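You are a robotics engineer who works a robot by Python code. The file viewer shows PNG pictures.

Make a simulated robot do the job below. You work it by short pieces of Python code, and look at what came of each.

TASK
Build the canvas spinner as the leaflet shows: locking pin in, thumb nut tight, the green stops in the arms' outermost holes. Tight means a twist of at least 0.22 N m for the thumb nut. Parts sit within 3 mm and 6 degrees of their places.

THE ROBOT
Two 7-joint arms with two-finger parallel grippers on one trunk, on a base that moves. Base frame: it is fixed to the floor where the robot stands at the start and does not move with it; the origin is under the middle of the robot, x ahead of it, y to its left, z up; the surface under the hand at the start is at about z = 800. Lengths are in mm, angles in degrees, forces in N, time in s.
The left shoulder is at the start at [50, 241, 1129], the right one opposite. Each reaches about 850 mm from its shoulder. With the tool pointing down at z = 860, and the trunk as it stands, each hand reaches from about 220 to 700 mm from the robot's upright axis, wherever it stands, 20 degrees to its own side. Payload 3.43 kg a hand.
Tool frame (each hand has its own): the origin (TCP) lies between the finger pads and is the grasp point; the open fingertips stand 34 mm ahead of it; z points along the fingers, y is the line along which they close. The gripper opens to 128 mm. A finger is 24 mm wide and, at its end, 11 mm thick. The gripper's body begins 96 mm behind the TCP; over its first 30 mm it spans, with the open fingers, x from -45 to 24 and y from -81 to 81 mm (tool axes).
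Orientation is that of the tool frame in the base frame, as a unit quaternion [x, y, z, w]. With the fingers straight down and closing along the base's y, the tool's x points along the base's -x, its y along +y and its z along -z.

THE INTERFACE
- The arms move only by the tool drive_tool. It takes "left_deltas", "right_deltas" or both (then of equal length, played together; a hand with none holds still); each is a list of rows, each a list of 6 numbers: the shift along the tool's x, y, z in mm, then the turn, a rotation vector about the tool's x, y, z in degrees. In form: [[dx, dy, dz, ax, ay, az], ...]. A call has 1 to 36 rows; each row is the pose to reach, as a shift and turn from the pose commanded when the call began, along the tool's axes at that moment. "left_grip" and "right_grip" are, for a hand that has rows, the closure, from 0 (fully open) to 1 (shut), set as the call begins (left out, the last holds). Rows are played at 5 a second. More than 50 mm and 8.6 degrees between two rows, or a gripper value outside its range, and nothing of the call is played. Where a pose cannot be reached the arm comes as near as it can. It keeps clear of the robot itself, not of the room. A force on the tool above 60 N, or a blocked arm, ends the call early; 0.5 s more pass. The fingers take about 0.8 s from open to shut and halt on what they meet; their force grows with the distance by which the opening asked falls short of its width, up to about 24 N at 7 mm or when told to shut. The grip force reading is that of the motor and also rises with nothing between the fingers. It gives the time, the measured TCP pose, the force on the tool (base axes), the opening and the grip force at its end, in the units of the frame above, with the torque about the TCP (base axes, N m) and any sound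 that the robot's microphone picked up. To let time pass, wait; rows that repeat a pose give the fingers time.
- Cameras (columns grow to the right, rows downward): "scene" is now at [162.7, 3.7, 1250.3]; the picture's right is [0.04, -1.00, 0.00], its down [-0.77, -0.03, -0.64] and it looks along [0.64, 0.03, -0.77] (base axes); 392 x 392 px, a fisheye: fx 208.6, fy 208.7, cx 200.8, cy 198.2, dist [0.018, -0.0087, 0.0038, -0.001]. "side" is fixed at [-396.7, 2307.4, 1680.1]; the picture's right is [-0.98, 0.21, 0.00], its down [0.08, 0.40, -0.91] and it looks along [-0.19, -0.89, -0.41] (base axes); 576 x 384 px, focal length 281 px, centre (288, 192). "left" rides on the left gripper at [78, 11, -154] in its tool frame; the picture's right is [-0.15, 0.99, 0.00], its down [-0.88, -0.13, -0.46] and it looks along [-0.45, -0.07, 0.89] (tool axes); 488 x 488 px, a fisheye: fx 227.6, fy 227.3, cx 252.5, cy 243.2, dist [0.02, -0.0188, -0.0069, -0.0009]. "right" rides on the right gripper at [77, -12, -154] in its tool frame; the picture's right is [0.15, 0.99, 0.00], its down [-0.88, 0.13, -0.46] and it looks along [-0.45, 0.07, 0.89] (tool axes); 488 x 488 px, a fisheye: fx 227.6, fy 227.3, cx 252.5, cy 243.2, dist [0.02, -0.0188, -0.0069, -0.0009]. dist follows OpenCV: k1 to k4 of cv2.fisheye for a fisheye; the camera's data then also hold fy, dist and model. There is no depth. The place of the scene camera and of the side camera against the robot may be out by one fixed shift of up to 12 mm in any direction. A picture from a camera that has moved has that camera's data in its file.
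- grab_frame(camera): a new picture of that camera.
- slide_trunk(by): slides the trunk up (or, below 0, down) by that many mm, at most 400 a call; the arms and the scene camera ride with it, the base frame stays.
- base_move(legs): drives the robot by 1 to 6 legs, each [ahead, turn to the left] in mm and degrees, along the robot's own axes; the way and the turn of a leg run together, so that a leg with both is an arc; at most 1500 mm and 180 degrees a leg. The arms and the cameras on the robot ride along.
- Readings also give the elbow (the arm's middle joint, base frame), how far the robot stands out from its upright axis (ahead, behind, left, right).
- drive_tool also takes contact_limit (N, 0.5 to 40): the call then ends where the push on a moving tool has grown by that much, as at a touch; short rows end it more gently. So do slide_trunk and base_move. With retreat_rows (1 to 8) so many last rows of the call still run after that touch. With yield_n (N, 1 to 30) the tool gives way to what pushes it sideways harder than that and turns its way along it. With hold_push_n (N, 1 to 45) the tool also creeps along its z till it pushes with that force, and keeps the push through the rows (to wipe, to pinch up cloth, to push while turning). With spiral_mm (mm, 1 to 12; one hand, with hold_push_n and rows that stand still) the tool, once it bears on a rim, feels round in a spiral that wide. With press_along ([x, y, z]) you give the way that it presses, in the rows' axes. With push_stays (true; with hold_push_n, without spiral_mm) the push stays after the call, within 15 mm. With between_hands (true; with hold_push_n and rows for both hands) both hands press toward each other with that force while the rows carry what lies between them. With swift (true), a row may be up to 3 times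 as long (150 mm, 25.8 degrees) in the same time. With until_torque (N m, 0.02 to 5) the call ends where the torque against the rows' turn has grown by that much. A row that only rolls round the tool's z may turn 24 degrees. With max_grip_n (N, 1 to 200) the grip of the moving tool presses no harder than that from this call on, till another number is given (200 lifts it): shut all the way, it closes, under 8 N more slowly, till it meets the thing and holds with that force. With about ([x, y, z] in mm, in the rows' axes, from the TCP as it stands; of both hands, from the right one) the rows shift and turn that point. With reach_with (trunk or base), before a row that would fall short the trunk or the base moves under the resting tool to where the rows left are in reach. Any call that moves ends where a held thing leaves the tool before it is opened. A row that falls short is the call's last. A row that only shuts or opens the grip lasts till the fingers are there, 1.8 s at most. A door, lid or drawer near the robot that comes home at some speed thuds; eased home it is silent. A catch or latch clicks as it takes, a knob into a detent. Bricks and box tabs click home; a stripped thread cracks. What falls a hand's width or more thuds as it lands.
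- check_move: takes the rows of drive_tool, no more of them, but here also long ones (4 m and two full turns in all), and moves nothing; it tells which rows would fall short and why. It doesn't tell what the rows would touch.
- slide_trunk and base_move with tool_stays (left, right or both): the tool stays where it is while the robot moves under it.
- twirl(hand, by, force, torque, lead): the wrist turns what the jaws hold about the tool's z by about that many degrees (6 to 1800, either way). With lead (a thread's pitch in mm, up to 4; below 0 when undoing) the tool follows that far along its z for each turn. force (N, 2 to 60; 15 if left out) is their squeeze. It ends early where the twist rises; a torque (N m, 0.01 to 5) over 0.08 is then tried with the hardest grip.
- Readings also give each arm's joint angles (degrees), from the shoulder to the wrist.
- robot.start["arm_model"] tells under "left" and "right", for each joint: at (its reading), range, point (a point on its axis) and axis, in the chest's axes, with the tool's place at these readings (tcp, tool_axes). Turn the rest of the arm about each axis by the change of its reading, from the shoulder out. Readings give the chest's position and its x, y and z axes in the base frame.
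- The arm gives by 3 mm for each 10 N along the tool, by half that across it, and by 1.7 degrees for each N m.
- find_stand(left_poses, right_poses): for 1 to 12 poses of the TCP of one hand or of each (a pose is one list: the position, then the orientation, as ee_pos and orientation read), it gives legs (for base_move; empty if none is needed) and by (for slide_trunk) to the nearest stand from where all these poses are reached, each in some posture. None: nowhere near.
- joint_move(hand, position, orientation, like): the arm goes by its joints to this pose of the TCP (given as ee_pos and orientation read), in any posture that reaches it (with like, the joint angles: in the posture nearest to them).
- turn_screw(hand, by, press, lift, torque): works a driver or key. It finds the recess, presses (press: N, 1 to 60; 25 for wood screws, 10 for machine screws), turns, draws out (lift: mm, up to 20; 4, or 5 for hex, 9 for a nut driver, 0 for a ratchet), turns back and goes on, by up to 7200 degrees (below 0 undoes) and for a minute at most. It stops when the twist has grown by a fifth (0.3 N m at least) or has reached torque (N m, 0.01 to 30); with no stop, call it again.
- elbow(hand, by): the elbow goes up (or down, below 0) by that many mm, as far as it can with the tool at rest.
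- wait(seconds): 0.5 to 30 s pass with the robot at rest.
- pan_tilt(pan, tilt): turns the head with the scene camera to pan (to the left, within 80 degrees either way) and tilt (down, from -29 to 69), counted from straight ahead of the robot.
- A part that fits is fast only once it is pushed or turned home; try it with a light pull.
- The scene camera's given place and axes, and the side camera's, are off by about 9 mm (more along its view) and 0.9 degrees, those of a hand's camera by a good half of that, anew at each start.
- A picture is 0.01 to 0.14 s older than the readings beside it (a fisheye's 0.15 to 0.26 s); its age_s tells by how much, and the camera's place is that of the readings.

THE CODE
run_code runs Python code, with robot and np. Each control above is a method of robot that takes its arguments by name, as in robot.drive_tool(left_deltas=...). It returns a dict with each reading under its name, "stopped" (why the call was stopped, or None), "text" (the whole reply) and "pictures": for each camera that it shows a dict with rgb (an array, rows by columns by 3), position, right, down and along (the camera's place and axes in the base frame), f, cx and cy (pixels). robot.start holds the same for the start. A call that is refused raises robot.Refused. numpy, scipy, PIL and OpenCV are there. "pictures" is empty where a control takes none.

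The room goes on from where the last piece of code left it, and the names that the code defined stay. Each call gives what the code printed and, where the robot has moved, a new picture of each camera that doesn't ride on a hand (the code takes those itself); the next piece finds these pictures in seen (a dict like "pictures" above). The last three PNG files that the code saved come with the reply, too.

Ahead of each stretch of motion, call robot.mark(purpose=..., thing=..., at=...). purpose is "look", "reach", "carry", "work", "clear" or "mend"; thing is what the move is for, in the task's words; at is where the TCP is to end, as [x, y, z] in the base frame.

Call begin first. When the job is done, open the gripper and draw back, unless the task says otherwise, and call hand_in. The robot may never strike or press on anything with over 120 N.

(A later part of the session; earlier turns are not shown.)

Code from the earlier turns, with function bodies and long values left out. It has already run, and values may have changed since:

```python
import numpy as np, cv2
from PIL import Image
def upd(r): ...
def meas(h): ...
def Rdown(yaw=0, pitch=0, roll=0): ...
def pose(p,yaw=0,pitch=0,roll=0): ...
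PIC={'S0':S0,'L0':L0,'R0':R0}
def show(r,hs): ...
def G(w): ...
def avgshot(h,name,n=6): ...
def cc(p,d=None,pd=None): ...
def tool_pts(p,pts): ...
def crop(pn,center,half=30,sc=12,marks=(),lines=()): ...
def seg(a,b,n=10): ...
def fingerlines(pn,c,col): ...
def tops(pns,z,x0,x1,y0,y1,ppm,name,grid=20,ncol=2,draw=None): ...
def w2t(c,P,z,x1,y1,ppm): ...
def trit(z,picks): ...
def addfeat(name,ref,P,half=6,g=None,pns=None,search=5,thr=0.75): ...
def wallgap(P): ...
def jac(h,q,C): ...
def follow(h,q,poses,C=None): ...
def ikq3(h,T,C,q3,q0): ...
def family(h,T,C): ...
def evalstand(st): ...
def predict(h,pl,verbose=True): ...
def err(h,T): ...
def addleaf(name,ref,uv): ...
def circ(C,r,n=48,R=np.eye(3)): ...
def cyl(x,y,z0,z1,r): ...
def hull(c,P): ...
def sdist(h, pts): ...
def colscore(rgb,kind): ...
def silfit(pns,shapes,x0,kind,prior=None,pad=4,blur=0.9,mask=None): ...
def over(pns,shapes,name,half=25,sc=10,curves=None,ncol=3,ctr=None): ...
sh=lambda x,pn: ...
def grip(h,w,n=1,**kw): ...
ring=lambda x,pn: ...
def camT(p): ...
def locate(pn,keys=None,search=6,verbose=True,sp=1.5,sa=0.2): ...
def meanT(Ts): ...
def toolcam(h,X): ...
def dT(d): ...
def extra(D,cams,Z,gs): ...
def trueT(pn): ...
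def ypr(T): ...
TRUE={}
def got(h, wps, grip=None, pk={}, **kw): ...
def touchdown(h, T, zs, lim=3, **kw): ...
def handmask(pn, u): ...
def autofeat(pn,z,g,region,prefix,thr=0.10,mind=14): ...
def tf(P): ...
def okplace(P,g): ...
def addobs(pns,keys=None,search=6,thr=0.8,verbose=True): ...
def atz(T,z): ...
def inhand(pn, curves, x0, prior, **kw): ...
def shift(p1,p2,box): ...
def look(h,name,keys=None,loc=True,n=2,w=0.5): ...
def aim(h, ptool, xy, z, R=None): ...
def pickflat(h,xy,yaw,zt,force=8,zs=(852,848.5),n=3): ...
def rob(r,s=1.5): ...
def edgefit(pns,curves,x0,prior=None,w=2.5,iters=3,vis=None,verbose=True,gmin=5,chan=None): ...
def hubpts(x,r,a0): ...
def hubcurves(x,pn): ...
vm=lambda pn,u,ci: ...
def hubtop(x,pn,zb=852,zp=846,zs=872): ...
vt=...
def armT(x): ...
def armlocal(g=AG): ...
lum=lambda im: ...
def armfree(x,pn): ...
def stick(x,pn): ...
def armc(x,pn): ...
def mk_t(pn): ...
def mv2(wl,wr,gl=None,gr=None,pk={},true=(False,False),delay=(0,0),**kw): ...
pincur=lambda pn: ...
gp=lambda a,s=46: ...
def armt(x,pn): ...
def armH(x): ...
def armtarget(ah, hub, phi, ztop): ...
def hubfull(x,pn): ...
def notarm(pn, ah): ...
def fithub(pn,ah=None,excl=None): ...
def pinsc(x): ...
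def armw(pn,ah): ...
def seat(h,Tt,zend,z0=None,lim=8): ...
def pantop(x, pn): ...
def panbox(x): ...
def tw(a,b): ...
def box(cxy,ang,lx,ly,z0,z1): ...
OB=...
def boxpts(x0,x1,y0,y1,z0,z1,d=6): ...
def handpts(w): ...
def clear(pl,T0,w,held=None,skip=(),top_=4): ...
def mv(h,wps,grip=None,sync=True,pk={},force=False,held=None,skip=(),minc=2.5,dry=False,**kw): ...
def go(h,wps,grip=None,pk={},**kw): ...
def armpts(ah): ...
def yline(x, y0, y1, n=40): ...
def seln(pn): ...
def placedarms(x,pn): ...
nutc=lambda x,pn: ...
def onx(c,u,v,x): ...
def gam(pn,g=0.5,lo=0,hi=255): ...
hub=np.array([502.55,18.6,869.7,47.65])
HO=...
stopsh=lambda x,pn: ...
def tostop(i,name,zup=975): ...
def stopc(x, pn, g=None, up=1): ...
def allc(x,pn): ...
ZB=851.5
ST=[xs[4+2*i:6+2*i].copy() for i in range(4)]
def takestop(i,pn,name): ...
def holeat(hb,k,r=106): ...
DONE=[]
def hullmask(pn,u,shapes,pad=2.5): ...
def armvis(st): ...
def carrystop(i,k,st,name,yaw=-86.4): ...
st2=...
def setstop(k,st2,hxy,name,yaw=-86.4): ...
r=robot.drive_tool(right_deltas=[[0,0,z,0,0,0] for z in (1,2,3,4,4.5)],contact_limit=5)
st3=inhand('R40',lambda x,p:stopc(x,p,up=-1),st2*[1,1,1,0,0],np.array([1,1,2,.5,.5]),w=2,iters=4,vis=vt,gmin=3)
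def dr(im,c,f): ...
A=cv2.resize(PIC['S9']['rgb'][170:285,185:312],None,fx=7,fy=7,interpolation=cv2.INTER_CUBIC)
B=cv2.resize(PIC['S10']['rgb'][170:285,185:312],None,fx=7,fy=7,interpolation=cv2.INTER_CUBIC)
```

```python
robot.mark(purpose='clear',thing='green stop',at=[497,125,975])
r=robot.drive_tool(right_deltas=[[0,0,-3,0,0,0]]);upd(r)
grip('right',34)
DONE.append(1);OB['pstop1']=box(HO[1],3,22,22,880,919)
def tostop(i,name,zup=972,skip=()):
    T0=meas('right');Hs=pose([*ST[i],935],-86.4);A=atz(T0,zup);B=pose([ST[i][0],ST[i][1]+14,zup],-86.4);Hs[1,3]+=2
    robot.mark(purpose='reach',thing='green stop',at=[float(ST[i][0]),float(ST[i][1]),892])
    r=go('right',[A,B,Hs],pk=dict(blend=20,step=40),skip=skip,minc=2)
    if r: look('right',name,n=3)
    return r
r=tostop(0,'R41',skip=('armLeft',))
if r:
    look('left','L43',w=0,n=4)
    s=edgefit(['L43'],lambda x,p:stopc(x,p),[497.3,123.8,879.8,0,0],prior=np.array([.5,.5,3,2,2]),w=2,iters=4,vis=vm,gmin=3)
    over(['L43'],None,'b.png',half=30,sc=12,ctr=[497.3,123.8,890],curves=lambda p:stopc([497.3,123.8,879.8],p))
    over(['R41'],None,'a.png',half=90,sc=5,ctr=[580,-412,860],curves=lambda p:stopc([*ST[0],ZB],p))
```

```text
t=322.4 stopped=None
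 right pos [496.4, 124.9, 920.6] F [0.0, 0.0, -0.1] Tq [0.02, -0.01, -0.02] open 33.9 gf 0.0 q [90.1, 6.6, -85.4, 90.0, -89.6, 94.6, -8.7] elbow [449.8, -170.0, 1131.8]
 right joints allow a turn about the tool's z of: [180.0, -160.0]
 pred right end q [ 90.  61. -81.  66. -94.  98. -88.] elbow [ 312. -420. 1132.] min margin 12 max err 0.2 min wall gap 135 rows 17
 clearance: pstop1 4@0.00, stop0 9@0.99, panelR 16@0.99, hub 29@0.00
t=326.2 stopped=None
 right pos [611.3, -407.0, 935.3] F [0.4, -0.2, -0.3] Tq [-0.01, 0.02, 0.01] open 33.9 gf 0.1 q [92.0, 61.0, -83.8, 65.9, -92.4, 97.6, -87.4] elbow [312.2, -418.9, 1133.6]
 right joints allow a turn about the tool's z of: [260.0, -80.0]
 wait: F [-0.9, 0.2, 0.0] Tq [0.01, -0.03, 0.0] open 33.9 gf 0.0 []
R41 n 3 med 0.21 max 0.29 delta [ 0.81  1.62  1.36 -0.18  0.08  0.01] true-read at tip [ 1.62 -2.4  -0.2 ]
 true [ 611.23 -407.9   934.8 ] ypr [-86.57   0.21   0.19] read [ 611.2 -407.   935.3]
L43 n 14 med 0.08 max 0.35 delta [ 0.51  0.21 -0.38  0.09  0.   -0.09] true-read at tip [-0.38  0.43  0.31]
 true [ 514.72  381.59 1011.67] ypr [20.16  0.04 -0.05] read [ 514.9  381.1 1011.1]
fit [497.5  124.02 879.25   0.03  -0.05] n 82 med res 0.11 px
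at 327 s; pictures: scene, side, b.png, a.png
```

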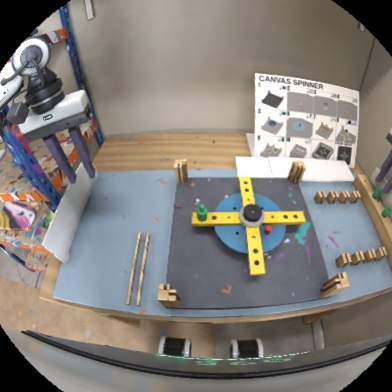

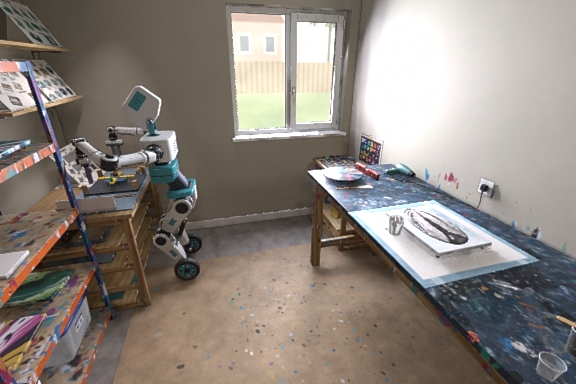

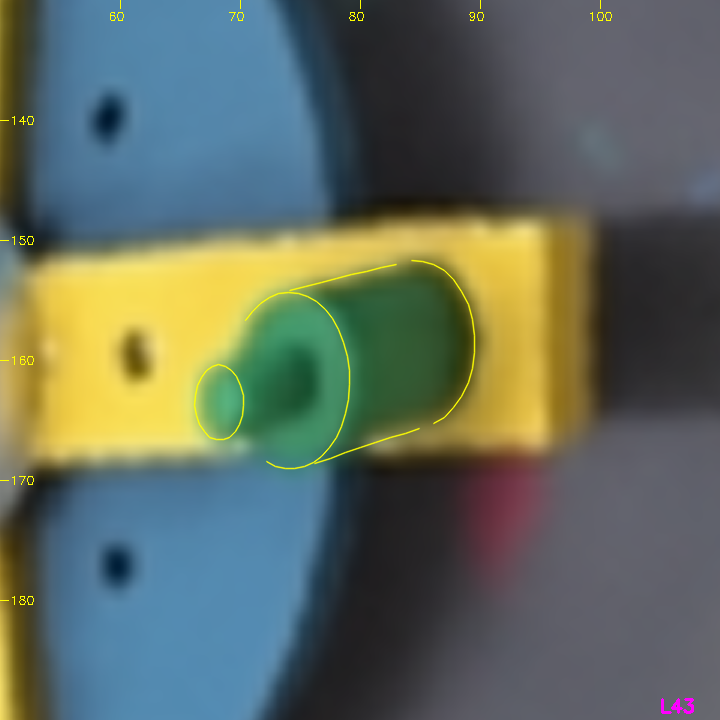

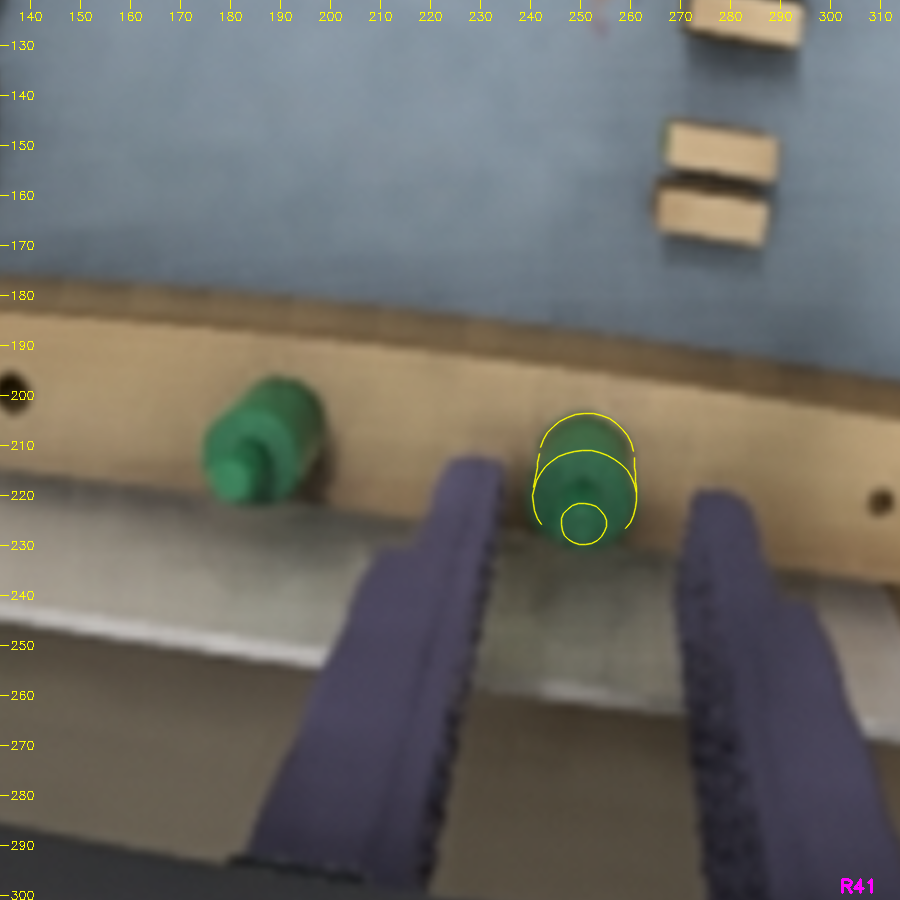

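```python
def holefit(pns,k,st=None,z=879.6):
    def cv(x,pn):
        C=armc([x[0]-80*np.cos(np.radians(x[2])),x[1]-80*np.sin(np.radians(x[2])),z,x[2]],pn)
        a=np.radians(x[2]);n=np.array([-np.sin(a),np.cos(a),0]);s=(cc(pn)['position']-np.r_[x[:2],z])@n
        E=([C[0]] if s<14 else [])+([C[1]] if s>-14 else [])
        return E+C[5:]
    def vis(pn,u,ci):
        ok=armvis(st if (PIC[pn]['cam']=='right') else None)(pn,u,ci);return ok
    x=edgefit(pns,cv,np.r_[HO[k],hub[3]-45+90*k],prior=np.array([3,3,1]),chan=lum,vis=vis,w=2.5,iters=4)
    return x
hf=[holefit(['L43'],k) for k in (0,2)]
st=takestop(0,'R41','R42')
if st is not None:
    o=carrystop(0,0,st,'R43')
    if o:
        st2,h2=o;h1=holefit(['R43'],0,st2)
```

```text
fit [608.38  24.36   3.38] n 94 med res 0.12 px
fit [398.2   13.51 182.65] n 22 med res 0.13 px
fit [ 609.83 -410.72  851.57] n 82 med res 0.21 px
t=329.0 stopped=None
 right pos [609.4, -410.1, 890.2] F [0.6, -0.6, -0.5] Tq [0.0, 0.0, 0.02] open 31.8 gf 0.1 q [87.0, 62.0, -84.4, 66.7, -92.3, 92.0, -88.0] elbow [308.5, -422.3, 1116.7]
 right joints allow a turn about the tool's z of: [260.0, -80.0]
t=330.2 stopped=None
 right pos [609.4, -410.2, 890.0] F [0.3, -0.7, 0.1] Tq [0.0, -0.01, 0.0] open 20.9 gf 13.5 q [86.9, 62.0, -84.4, 66.7, -92.3, 92.0, -88.0] elbow [308.5, -422.3, 1116.7]
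 right joints allow a turn about the tool's z of: [260.0, -80.0]
 wait: F [-0.7, 0.1, -0.3] Tq [-0.01, 0.04, -0.03] open 20.9 gf 14.4 []
R42 n 2 med 0.10 max 0.10 delta [ 0.62  0.25  0.15 -0.01  0.03  0.03] true-read at tip [ 0.78 -0.17 -0.01]
 true [ 610.17 -410.67  890.55] ypr [-86.05  -0.19   0.03] read [ 609.4 -410.2  890. ]
fit [-0.28 -0.15 39.02 -0.43 -0.02] n 34 med res 0.14 px
 pred right end q [ 93.  17. -84.  75. -89.  98. -33.] elbow [ 444. -224. 1141.] min margin 11 max err 0.2 min wall gap 134 rows 15
 clearance: armFar 13@0.99, panelR 14@0.00, stop1 30@0.00, hub 31@0.99
t=334.2 stopped=None
 right pos [610.7, 24.9, 945.9] F [-0.4, 0.6, -0.3] Tq [0.02, 0.0, 0.02] open 20.9 gf 14.0 q [92.5, 16.2, -82.9, 74.1, -89.5, 98.3, -33.9] elbow [443.6, -223.3, 1141.0]
 right joints allow a turn about the tool's z of: [200.0, -130.0]
 wait: F [-0.4, -0.3, -0.5] Tq [0.02, 0.0, 0.02] open 20.9 gf 13.4 []
R43 n 17 med 0.12 max 0.40 delta [ 1.26 -0.32  0.66 -0.03  0.02 -0.13] true-read at tip [ 1.29  0.14 -0.69]
 true [611.44  23.81 946.34] ypr [-86.53  -0.15  -0.29] read [610.6  24.5 945.8]
fit [ 0.05 -0.78 38.99  0.18  0.27] n 30 med res 0.14 px
fit [502.63  18.09 868.44  48.11] n 449 med res 0.27 px
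hole [608.47  23.85] peg [[610.41  23.92 897.36]]
fit [608.45  24.14   3.39] n 47 med res 0.16 px
at 335 s; pictures: scene, side, a.png
```

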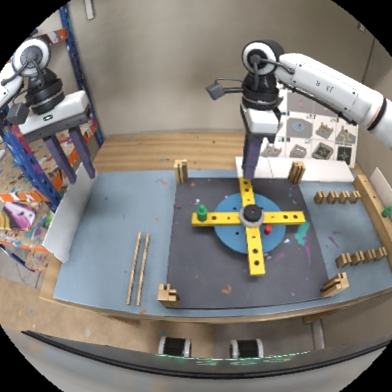

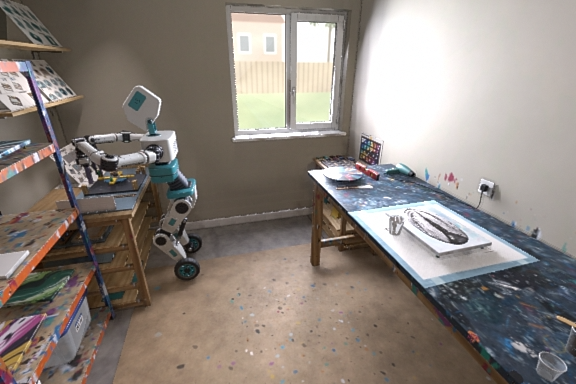

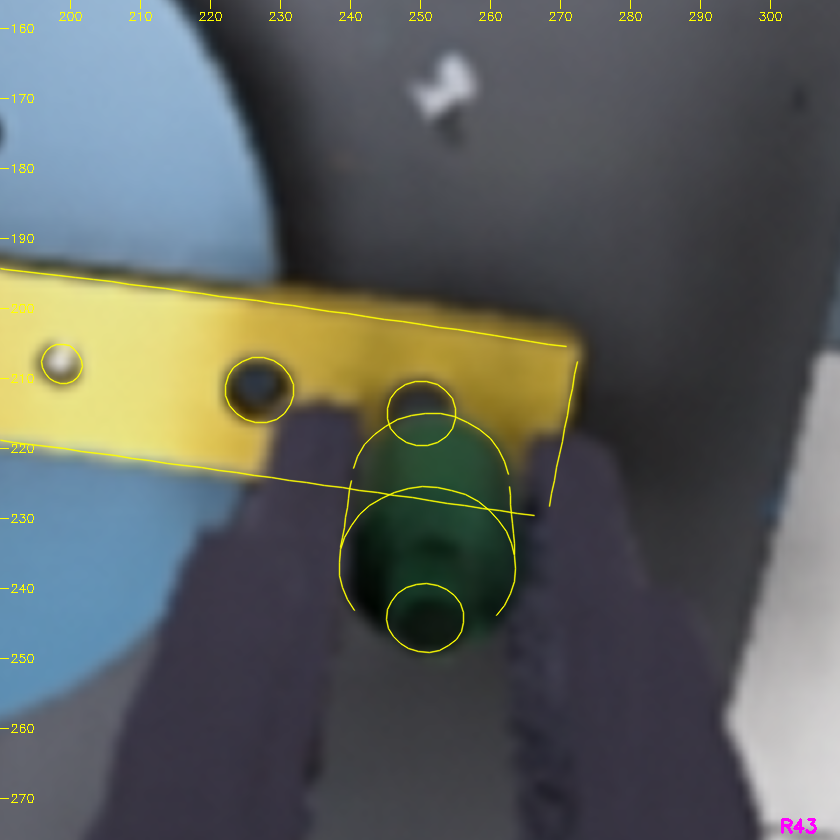

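```python
def setstop(k,st2,hxy,name,yaw=-86.4):
    Tt=aim('right',[st2[0],-0.1,46],hxy,920,R=Rdown(yaw));z0=TRUE['right'][2,3];zs=879.7+st2[2]
    r=touchdown('right',Tt,[z0-2,z0-6]+[zs+d for d in (15,12.5,10.5,8.5,6,3.5,1.5,0,-1.2)],lim=4)
    look('right',name,n=3)
    st3=inhand(name,lambda x,p:stopc(x,p,up=-1),st2*[1,1,1,0,0],np.array([1,1,2,.5,.5]),w=2,iters=4,vis=vt,gmin=3)
    print('stop base',tool_pts(PIC[name],[st3[:3]]),'by old in-hand',tool_pts(PIC[name],[st2[:3]]))
    over([name],None,'a.png',half=45,sc=9,ctr=[*hxy,890],curves=lambda p:[tool_pts(PIC[p],P) for P in stopc(st3,p+'t',up=-1)])
    return st3
st2[0]=-0.1
st3=setstop(0,st2,[608.4,24.2],'R44')
```

```text
t=337.2 stopped=None
 right pos [607.5, 23.8, 917.5] F [-0.8, -0.5, -0.4] Tq [-0.01, 0.0, 0.03] open 20.9 gf 14.2 q [89.9, 17.3, -84.2, 76.8, -91.5, 95.4, -32.7] elbow [446.2, -226.8, 1126.0]
 right joints allow a turn about the tool's z of: [200.0, -130.0]
 wait: F [-0.4, -0.2, 0.4] Tq [0.03, -0.04, 0.0] open 20.9 gf 14.4 []
R44 n 16 med 0.13 max 0.52 delta [ 2.15  0.83  0.52  0.02 -0.01 -0.03] true-read at tip [ 2.24 -0.46 -0.1 ]
 true [607.49  23.88 917.67] ypr [-86.54  -0.16   0.16] read [607.4  23.8 917.6]
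fit [-0.4  -0.05 39.29 -0.42 -0.32] n 29 med res 0.10 px
stop base [[607.57  23.6  878.37]] by old in-hand [[606.83  23.85 878.68]]
at 338 s; pictures: scene, side, a.png
```

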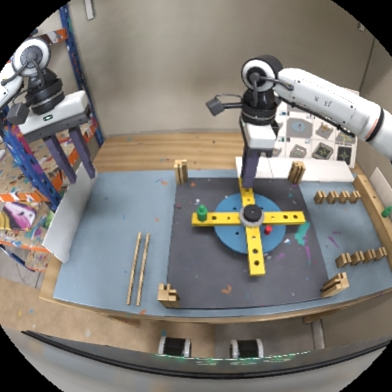

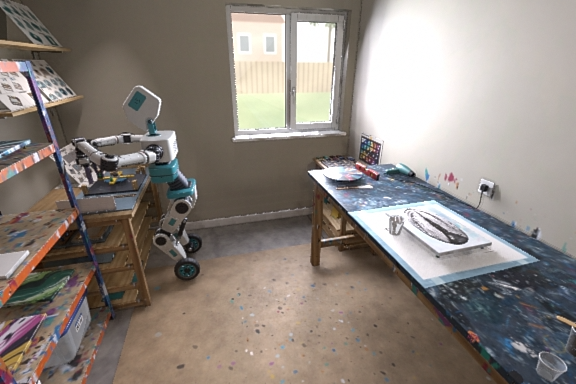

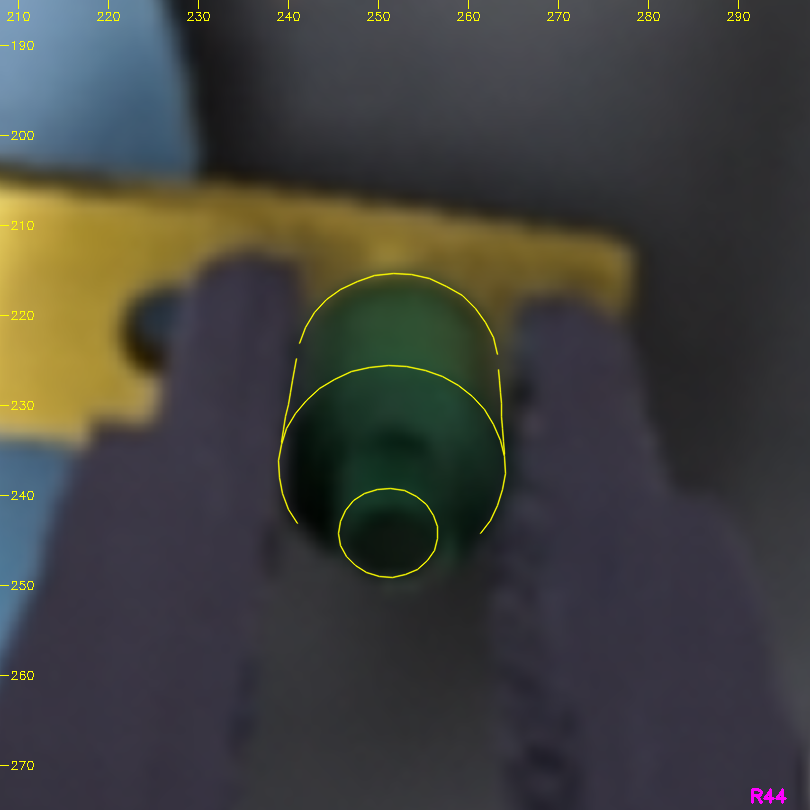

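```python
robot.mark(purpose='clear',thing='green stop',at=[608,24,972])
grip('right',34)
DONE.append(0);OB['pstop0']=box(HO[0],3,22,22,880,919)
r=tostop(3,'R45',skip=('armFar',))
if r:
    look('left','L44',w=0,n=4)
    s=edgefit(['L44'],lambda x,p:stopc(x,p),[608.2,24,879.8,0,0],prior=np.array([.7,.7,3,2,2]),w=2,iters=4,vis=vm,gmin=3)
    over(['L44'],None,'b.png',half=30,sc=12,ctr=[608.2,24,890],curves=lambda p:stopc([608.2,24,879.8],p))
    over(['R45'],None,'c.png',half=90,sc=5,ctr=[420,-412,860],curves=lambda p:stopc([*ST[3],ZB],p))
```

```text
t=338.4 stopped=None
 right pos [607.5, 23.7, 917.7] F [0.9, -0.2, -0.3] Tq [0.02, 0.0, 0.01] open 33.8 gf 0.1 q [89.9, 17.3, -84.2, 76.8, -91.5, 95.4, -32.7] elbow [446.2, -226.8, 1126.0]
 right joints allow a turn about the tool's z of: [200.0, -130.0]
 pred right end q [ 89. 101. -80. 113. -86.  98. -80.] elbow [ 107. -471. 1129.] min margin 10 max err 0.0 min wall gap 93 rows 16
 clearance: pstop0 3@0.06, stop3 10@0.99, panelR 15@0.99, hub 18@0.00
t=342.0 stopped=None
 right pos [401.2, -422.7, 936.9] F [-0.4, 0.0, 0.9] Tq [0.0, 0.02, -0.01] open 33.8 gf 0.0 q [88.8, 100.6, -79.2, 112.2, -86.2, 99.0, -80.6] elbow [111.1, -473.4, 1127.6]
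 right joints allow a turn about the tool's z of: [250.0, -90.0]
 wait: F [0.5, 0.5, 0.1] Tq [-0.01, -0.02, 0.03] open 33.8 gf 0.0 []
R45 n 4 med 0.09 max 0.16 delta [ 1.8  -0.11  0.7  -0.03  0.11  0.03] true-read at tip [ 2.23  0.16 -0.64]
 true [ 402.25 -422.53  937.52] ypr [-86.03   0.21  -0.07] read [ 401.1 -422.6  937. ]
L44 n 14 med 0.07 max 0.31 delta [ 0.57  0.18 -0.36  0.09 -0.01 -0.08] true-read at tip [-0.4   0.43  0.28]
 true [ 514.72  381.6  1011.66] ypr [20.14  0.05 -0.06] read [ 514.9  381.1 1011.2]
fit [608.15  24.01 880.19   0.5   -1.03] n 75 med res 0.10 px
at 343 s; pictures: scene, side, b.png, c.png
```

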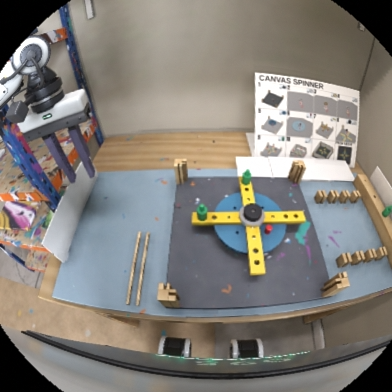

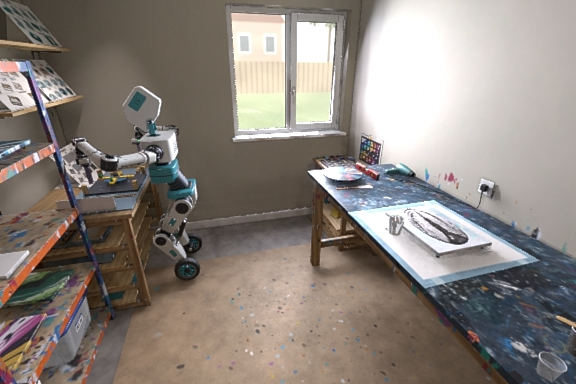

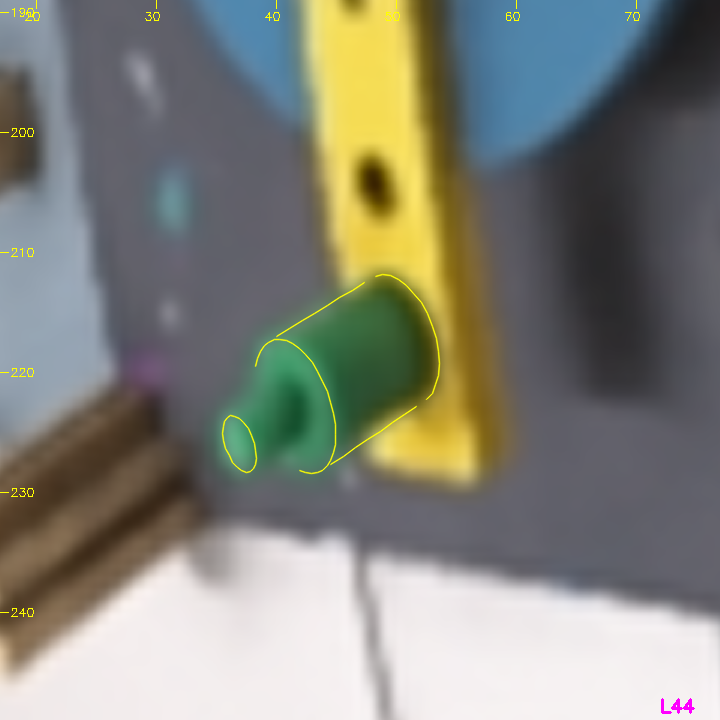

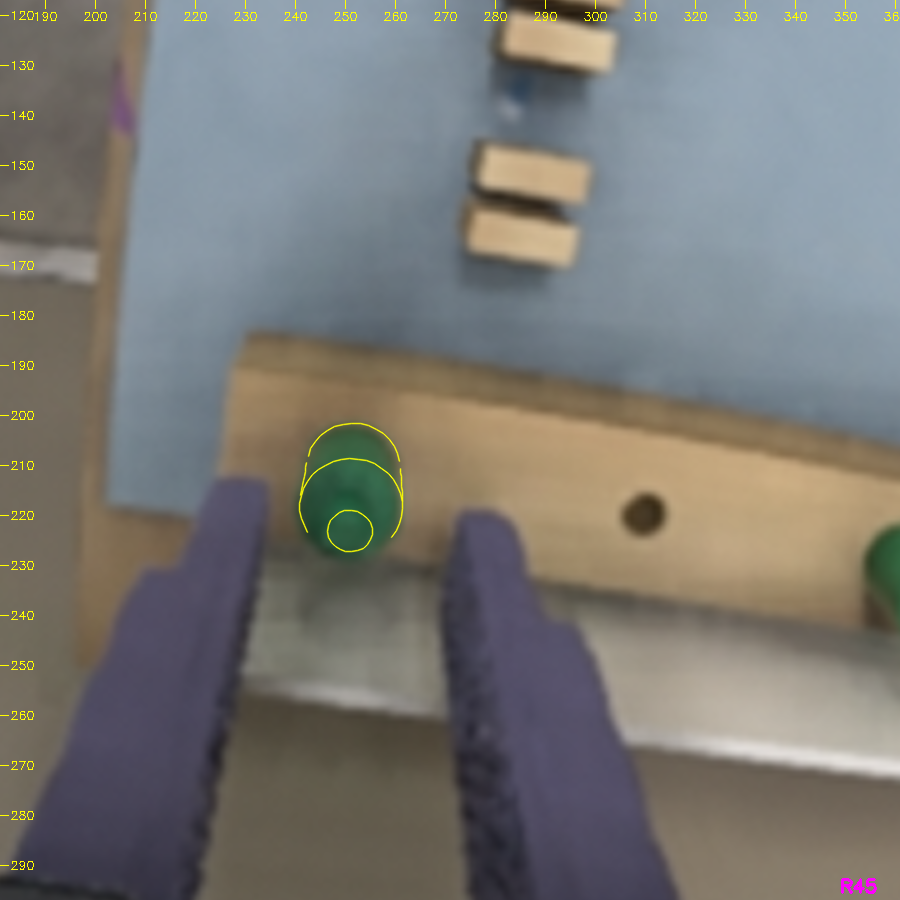

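```python
st=takestop(3,'R45','R46')
if st is not None:
    o=carrystop(3,2,st,'R47')
    if o:
        st2,h2=o;h1=holefit(['R47'],2,st2)
```

```text
fit [ 400.59 -424.07  851.56] n 75 med res 0.11 px
t=344.9 stopped=None
 right pos [401.6, -423.3, 891.5] F [-0.1, -0.2, -0.3] Tq [0.0, 0.05, 0.02] open 31.7 gf 0.1 q [84.3, 101.5, -84.1, 112.9, -88.9, 90.1, -80.5] elbow [105.9, -469.1, 1127.8]
 right joints allow a turn about the tool's z of: [250.0, -90.0]
t=345.9 stopped=None
 right pos [401.4, -423.3, 891.3] F [-0.2, -0.1, -0.4] Tq [0.02, 0.02, -0.01] open 21.2 gf 14.9 q [84.3, 101.5, -84.1, 112.9, -88.9, 90.1, -80.5] elbow [105.9, -469.1, 1127.8]
 right joints allow a turn about the tool's z of: [250.0, -90.0]
 wait: F [0.8, 0.3, -0.7] Tq [0.0, 0.01, 0.0] open 21.2 gf 14.0 []
R46 n 4 med 0.11 max 0.24 delta [ 0.12  0.72  0.57 -0.12  0.06 -0.03] true-read at tip [ 0.59 -1.2  -0.01]
 true [ 401.08 -423.75  890.67] ypr [-86.63   0.1   -0.13] read [ 401.4 -423.3  891.3]
fit [ 0.09 -0.24 39.08 -0.23  0.67] n 34 med res 0.14 px
 pred right end q [ 94.  28. -81. 125. -81.  97.   6.] elbow [ 426. -283. 1142.] min margin 8 max err 0.1 min wall gap 94 rows 15
 clearance: armNear 13@0.99, panelR 13@0.00, hub 30@0.99, forkN3 43@0.00
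t=349.7 stopped=None
 right pos [394.6, 13.0, 948.1] F [0.0, -0.9, -1.2] Tq [0.02, -0.03, 0.02] open 21.2 gf 13.5 q [96.5, 28.7, -83.1, 125.6, -79.5, 94.6, 5.3] elbow [423.9, -288.3, 1156.6]
 right joints allow a turn about the tool's z of: [170.0, -180.0]
 wait: F [0.1, 0.2, -0.1] Tq [-0.03, 0.01, -0.01] open 21.2 gf 14.1 []
R47 n 20 med 0.12 max 0.52 delta [ 0.46  0.16 -0.03 -0.22  0.04  0.01] true-read at tip [ 0.77 -0.73  0.42]
 true [394.87  12.61 948.1 ] ypr [-86.21  -0.12   0.1 ] read [394.6  12.8 948.4]
fit [ 0.22  0.11 39.03 -0.32  0.52] n 30 med res 0.16 px
fit [503.12  18.13 868.58  48.26] n 387 med res 0.23 px
hole [397.3   12.09] peg [[395.05  12.95 899.08]]
fit [396.86  13.25 182.71] n 42 med res 0.20 px
at 350 s; pictures: scene, side, a.png
```

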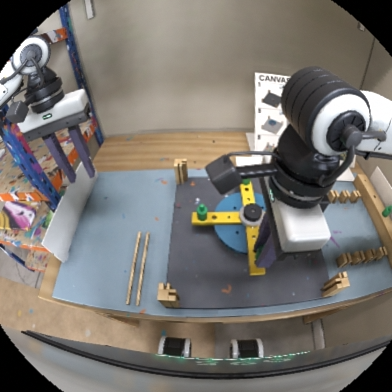

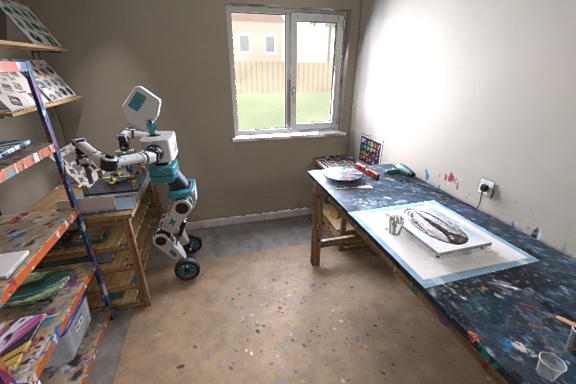

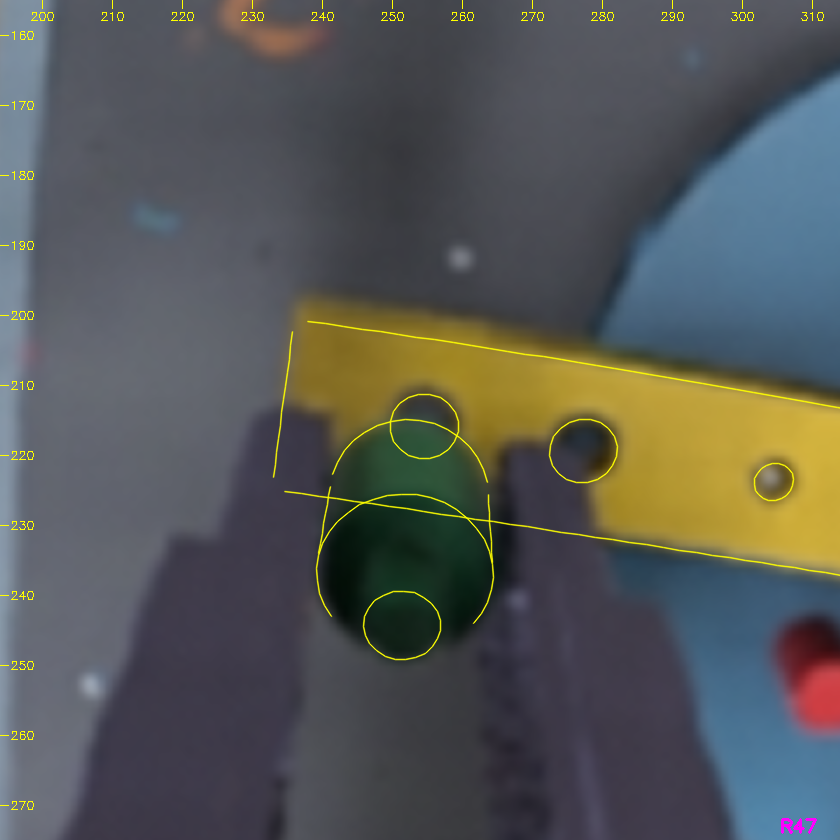

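```python
st3=setstop(2,st2,[397.0,13.1],'R48')
```

```text
t=352.9 stopped=None
 right pos [397.7, 14.4, 918.8] F [-0.6, -0.6, 2.1] Tq [-0.02, -0.01, -0.01] open 20.7 gf 13.7 q [93.2, 28.8, -86.3, 126.0, -84.6, 92.4, 5.0] elbow [423.0, -286.6, 1138.6]
 right joints allow a turn about the tool's z of: [170.0, -170.0]
 wait: F [-1.1, -0.4, 1.7] Tq [-0.02, 0.01, 0.0] open 20.7 gf 14.0 []
R48 n 15 med 0.12 max 0.26 delta [ 0.78  0.03  0.58 -0.14  0.    0.02] true-read at tip [ 0.95 -0.59 -0.3 ]
 true [397.77  13.46 917.9 ] ypr [-86.21  -0.1    0.  ] read [397.7  14.4 918.8]
fit [ 0.01  0.16 39.05  0.28  0.19] n 31 med res 0.12 px
stop base [[397.93  13.54 878.85]] by old in-hand [[397.87  13.76 878.88]]
at 353 s; pictures: scene, side, a.png
```

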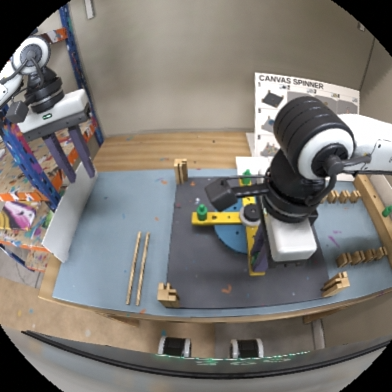

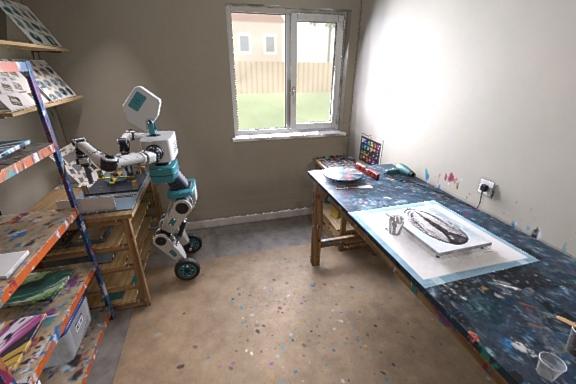

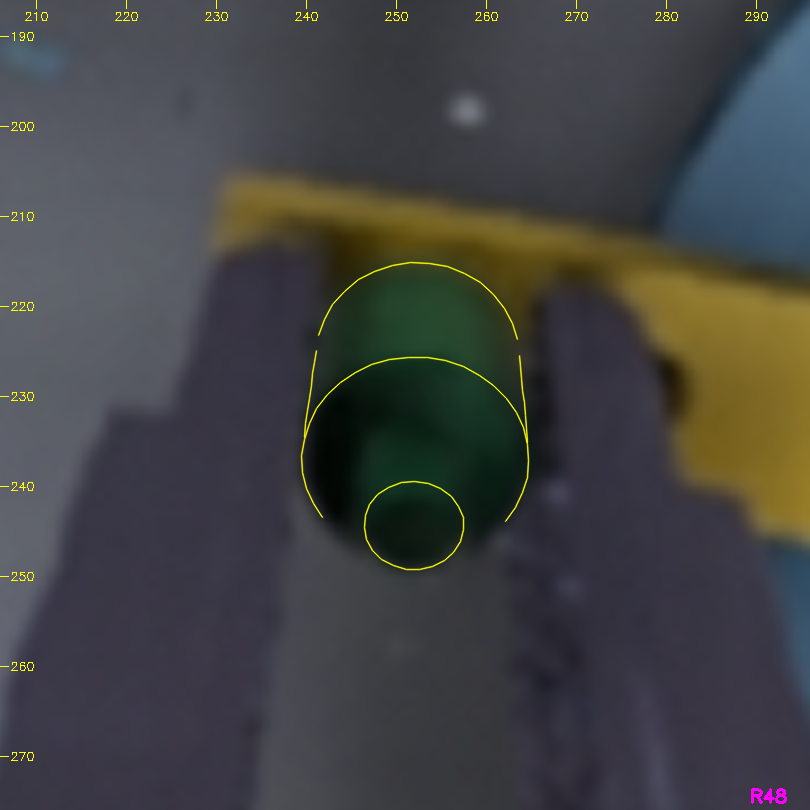

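```python
look('left','L45',w=0,n=4)
def dr(im,c,f):
    for k in range(4):
        a=3+90*k
        for P in armc([hub[0]+26*np.cos(np.radians(a)),hub[1]+26*np.sin(np.radians(a)),879.8,a],'R38'):
            cv2.polylines(im,[np.round(f(P)).astype(np.int32)],False,(255,0,0),1)
tops(['L44','L45'],879.8,360,650,-60,170,3.5,'a.png',grid=20,ncol=2,draw=dr)
```

```text
L45 n 12 med 0.09 max 0.30 delta [ 0.64  0.12 -0.3   0.07 -0.01 -0.07] true-read at tip [-0.38  0.5   0.22]
 true [ 514.63  381.65 1011.59] ypr [20.13  0.06 -0.07] read [ 514.8  381.1 1011.1]
at 353 s; pictures: a.png
```

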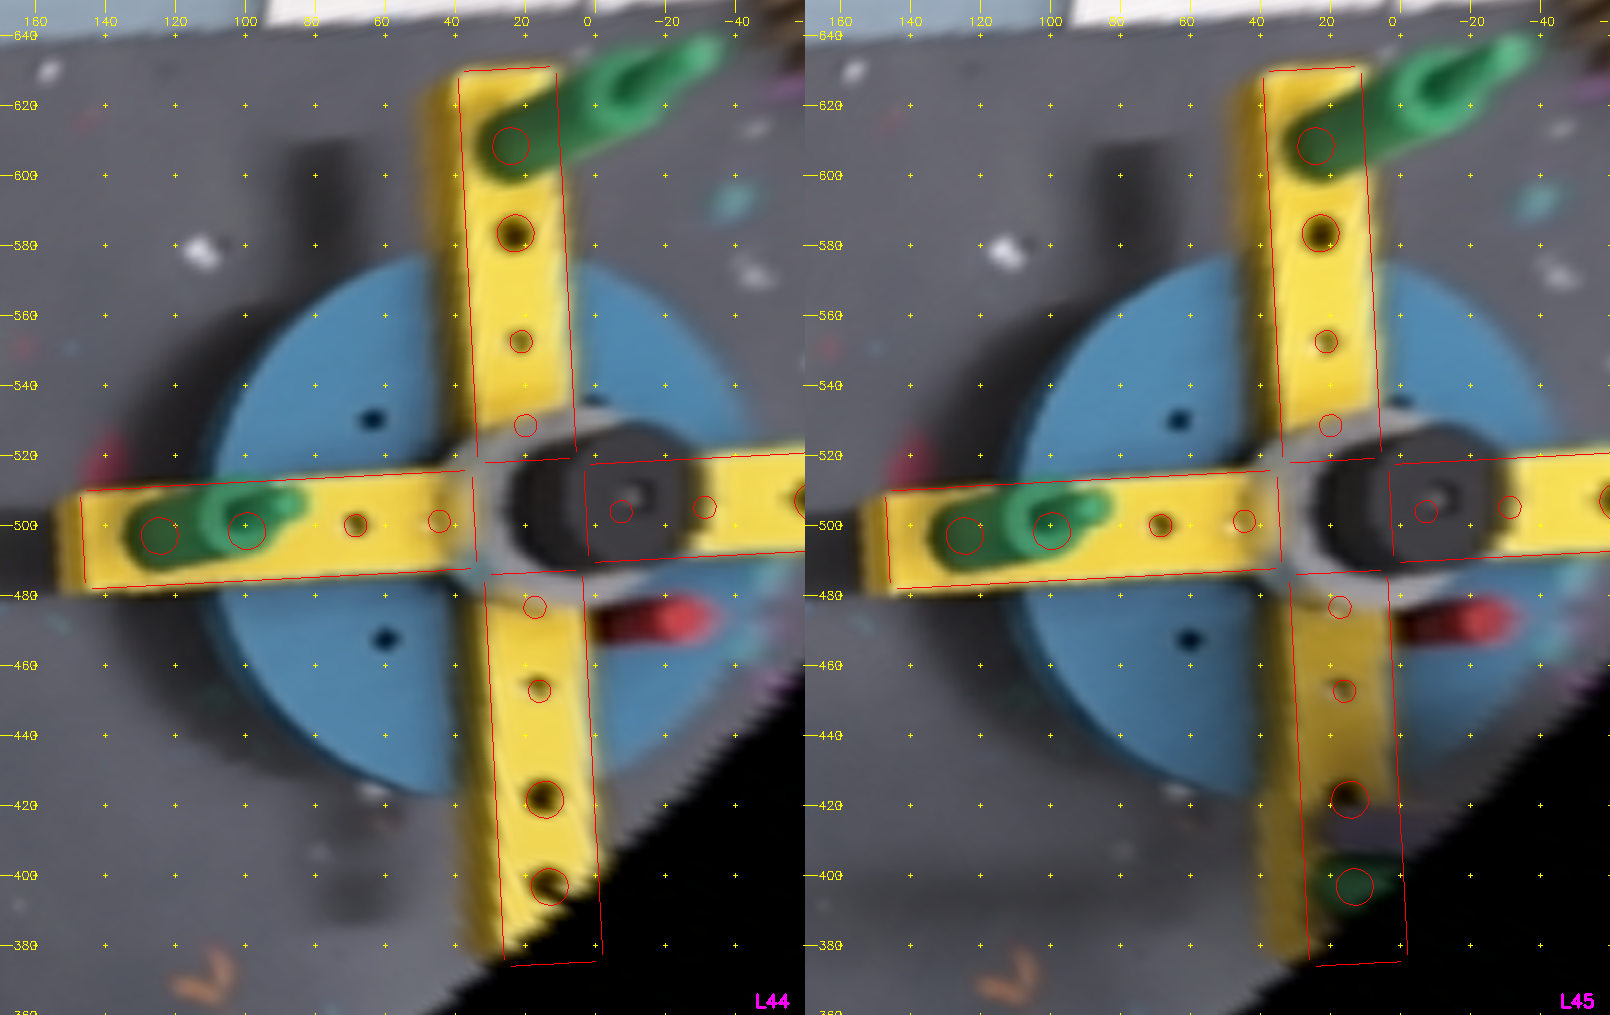

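```python
robot.mark(purpose='clear',thing='green stop',at=[397,13,972])
grip('right',34)
DONE.append(2);OB['pstop2']=box(HO[2],3,22,22,880,919)
r=tostop(1,'R49',skip=('armNear',))
if r:
    st=takestop(1,'R49','R50')
    if st is not None:
        o=carrystop(1,3,st,'R51')
        if o:
            st2,h2=o;h1=holefit(['R51'],3,st2)
```

```text
t=354.2 stopped=None
 right pos [396.5, 13.4, 915.8] F [-0.1, 0.3, 0.2] Tq [-0.01, 0.01, -0.05] open 34.0 gf 0.0 q [93.1, 28.8, -86.4, 126.0, -84.8, 92.3, 5.0] elbow [423.0, -286.6, 1138.6]
 right joints allow a turn about the tool's z of: [170.0, -170.0]
 pred right end q [ 91.  75. -82.  86. -91.  99. -82.] elbow [ 246. -454. 1125.] min margin 11 max err 0.3 min wall gap 106 rows 15
 clearance: pstop2 5@0.06, stop1 9@0.99, panelR 16@0.99, hub 16@0.00
t=357.7 stopped=None
 right pos [538.6, -413.1, 935.9] F [0.1, 0.0, -0.8] Tq [0.01, 0.0, -0.02] open 34.0 gf 0.0 q [87.8, 75.2, -78.6, 85.5, -91.2, 99.2, -81.8] elbow [246.3, -455.0, 1125.6]
 right joints allow a turn about the tool's z of: [250.0, -90.0]
 wait: F [-0.1, -0.8, -0.2] Tq [0.04, 0.01, -0.03] open 34.0 gf 0.0 []
R49 n 4 med 0.20 max 0.48 delta [ 0.01  1.01  0.18 -0.08  0.05 -0.08] true-read at tip [ 0.42 -1.2   0.41]
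 true [ 540.08 -413.4   936.32] ypr [-86.54  -0.09   0.06] read [ 538.7 -413.   936.3]
fit [ 540.77 -414.94  851.55] n 78 med res 0.19 px
t=360.4 stopped=None
 right pos [539.6, -414.7, 894.0] F [-0.5, -0.4, -0.6] Tq [0.04, -0.01, -0.01] open 32.1 gf 0.2 q [82.9, 75.8, -80.3, 86.4, -92.3, 92.7, -81.5] elbow [242.5, -455.7, 1115.8]
 right joints allow a turn about the tool's z of: [250.0, -90.0]
t=361.6 stopped=None
 right pos [539.6, -414.7, 893.8] F [-0.8, -1.5, -0.3] Tq [0.02, -0.01, 0.01] open 20.7 gf 14.6 q [82.9, 75.8, -80.3, 86.4, -92.3, 92.7, -81.5] elbow [242.5, -455.7, 1115.8]
 right joints allow a turn about the tool's z of: [250.0, -90.0]
 wait: F [0.6, 0.2, 0.7] Tq [0.02, -0.01, -0.03] open 20.7 gf 14.8 []
R50 n 3 med 0.16 max 0.20 delta [ 0.55  1.12 -0.12 -0.03  0.03  0.01] true-read at tip [ 0.84 -0.87  0.66]
 true [ 539.74 -414.75  893.81] ypr [-86.71   0.46   0.1 ] read [ 539.6 -414.7  893.8]
fit [-0.4   0.25 42.34  0.27  0.47] n 30 med res 0.16 px
 pred right end q [ 90.  44. -79. 111. -86. 101. -25.] elbow [ 383. -355. 1126.] min margin 9 max err 0.3 min wall gap 105 rows 12
 clearance: armRight 10@0.98, panelR 14@0.00, hub 28@0.98, lockpin 59@0.98
t=365.0 stopped=None
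 right pos [505.7, -89.8, 944.2] F [0.8, 0.0, 0.8] Tq [0.01, 0.03, 0.03] open 20.7 gf 14.1 q [92.8, 44.2, -82.4, 111.0, -84.4, 98.2, -24.8] elbow [379.0, -357.8, 1137.1]
 right joints allow a turn about the tool's z of: [200.0, -140.0]
 wait: F [-0.6, -0.6, 0.0] Tq [0.0, 0.01, 0.01] open 20.7 gf 14.3 []
R51 n 25 med 0.19 max 0.51 delta [ 1.1   0.35  1.1  -0.1  -0.06 -0.02] true-read at tip [ 1.11 -0.96 -0.66]
 true [506.6  -87.91 946.01] ypr [-86.34  -0.05  -0.23] read [505.9 -89.9 944.7]
fit [-0.07  0.67 42.28 -0.13  0.72] n 32 med res 0.08 px
fit [503.22  18.64 868.49  48.14] n 415 med res 0.24 px
hole [509.02 -87.2 ] peg [[507.06 -87.9  893.73]]
fit [509.36 -86.7  273.35] n 94 med res 0.14 px
at 365 s; pictures: scene, side, a.png
```

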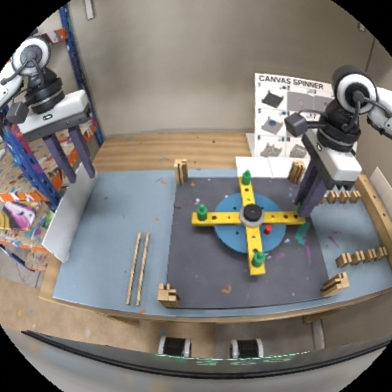

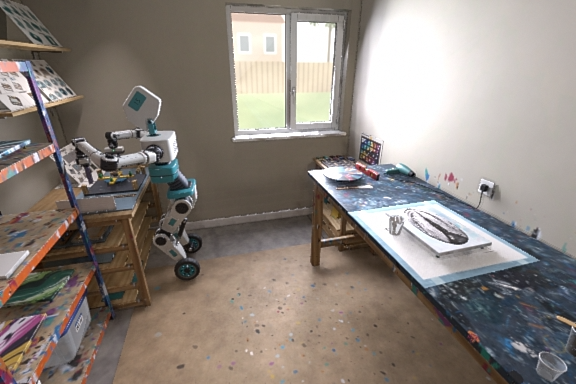

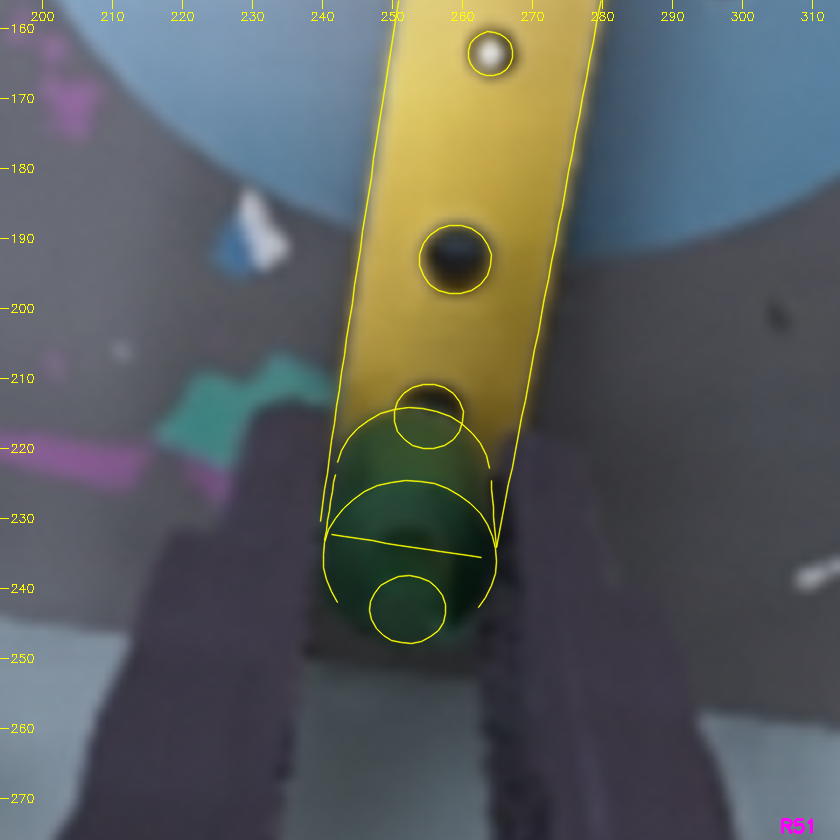

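```python
st2[0]=-0.25
st3=setstop(3,st2,[509.1,-86.9],'R52')
h2=edgefit(['R52'],placedarms,hub,prior=np.array([1,1,1,3]),chan=lum,vis=armvis(st2))
over(['R52'],None,'b.png',half=110,sc=4,ctr=[505,-30,880],curves=lambda p:placedarms(h2,p))
```

```text
t=368.1 stopped=None
 right pos [509.3, -85.5, 919.9] F [0.1, -0.6, 0.7] Tq [-0.04, 0.02, 0.03] open 20.7 gf 14.1 q [90.2, 43.9, -83.9, 110.8, -87.5, 95.8, -25.1] elbow [384.9, -356.7, 1124.3]
 right joints allow a turn about the tool's z of: [190.0, -140.0]
 heard: thud
 wait: F [1.0, -0.4, 0.6] Tq [-0.01, 0.0, -0.03] open 20.7 gf 14.0 []
R52 n 22 med 0.17 max 0.49 delta [ 1.53 -0.17  0.43 -0.06  0.06 -0.05] true-read at tip [ 1.76  0.11 -0.38]
 true [509.9  -85.79 920.44] ypr [-86.36   0.    -0.14] read [509.2 -85.5 919.9]
fit [ 0.34  0.23 40.19  0.08  0.14] n 35 med res 0.11 px
stop base [[510.   -85.44 880.25]] by old in-hand [[510.48 -86.   878.16]]
fit [503.24  19.   868.21  48.48] n 387 med res 0.23 px
at 369 s; pictures: scene, side, a.png, b.png
```

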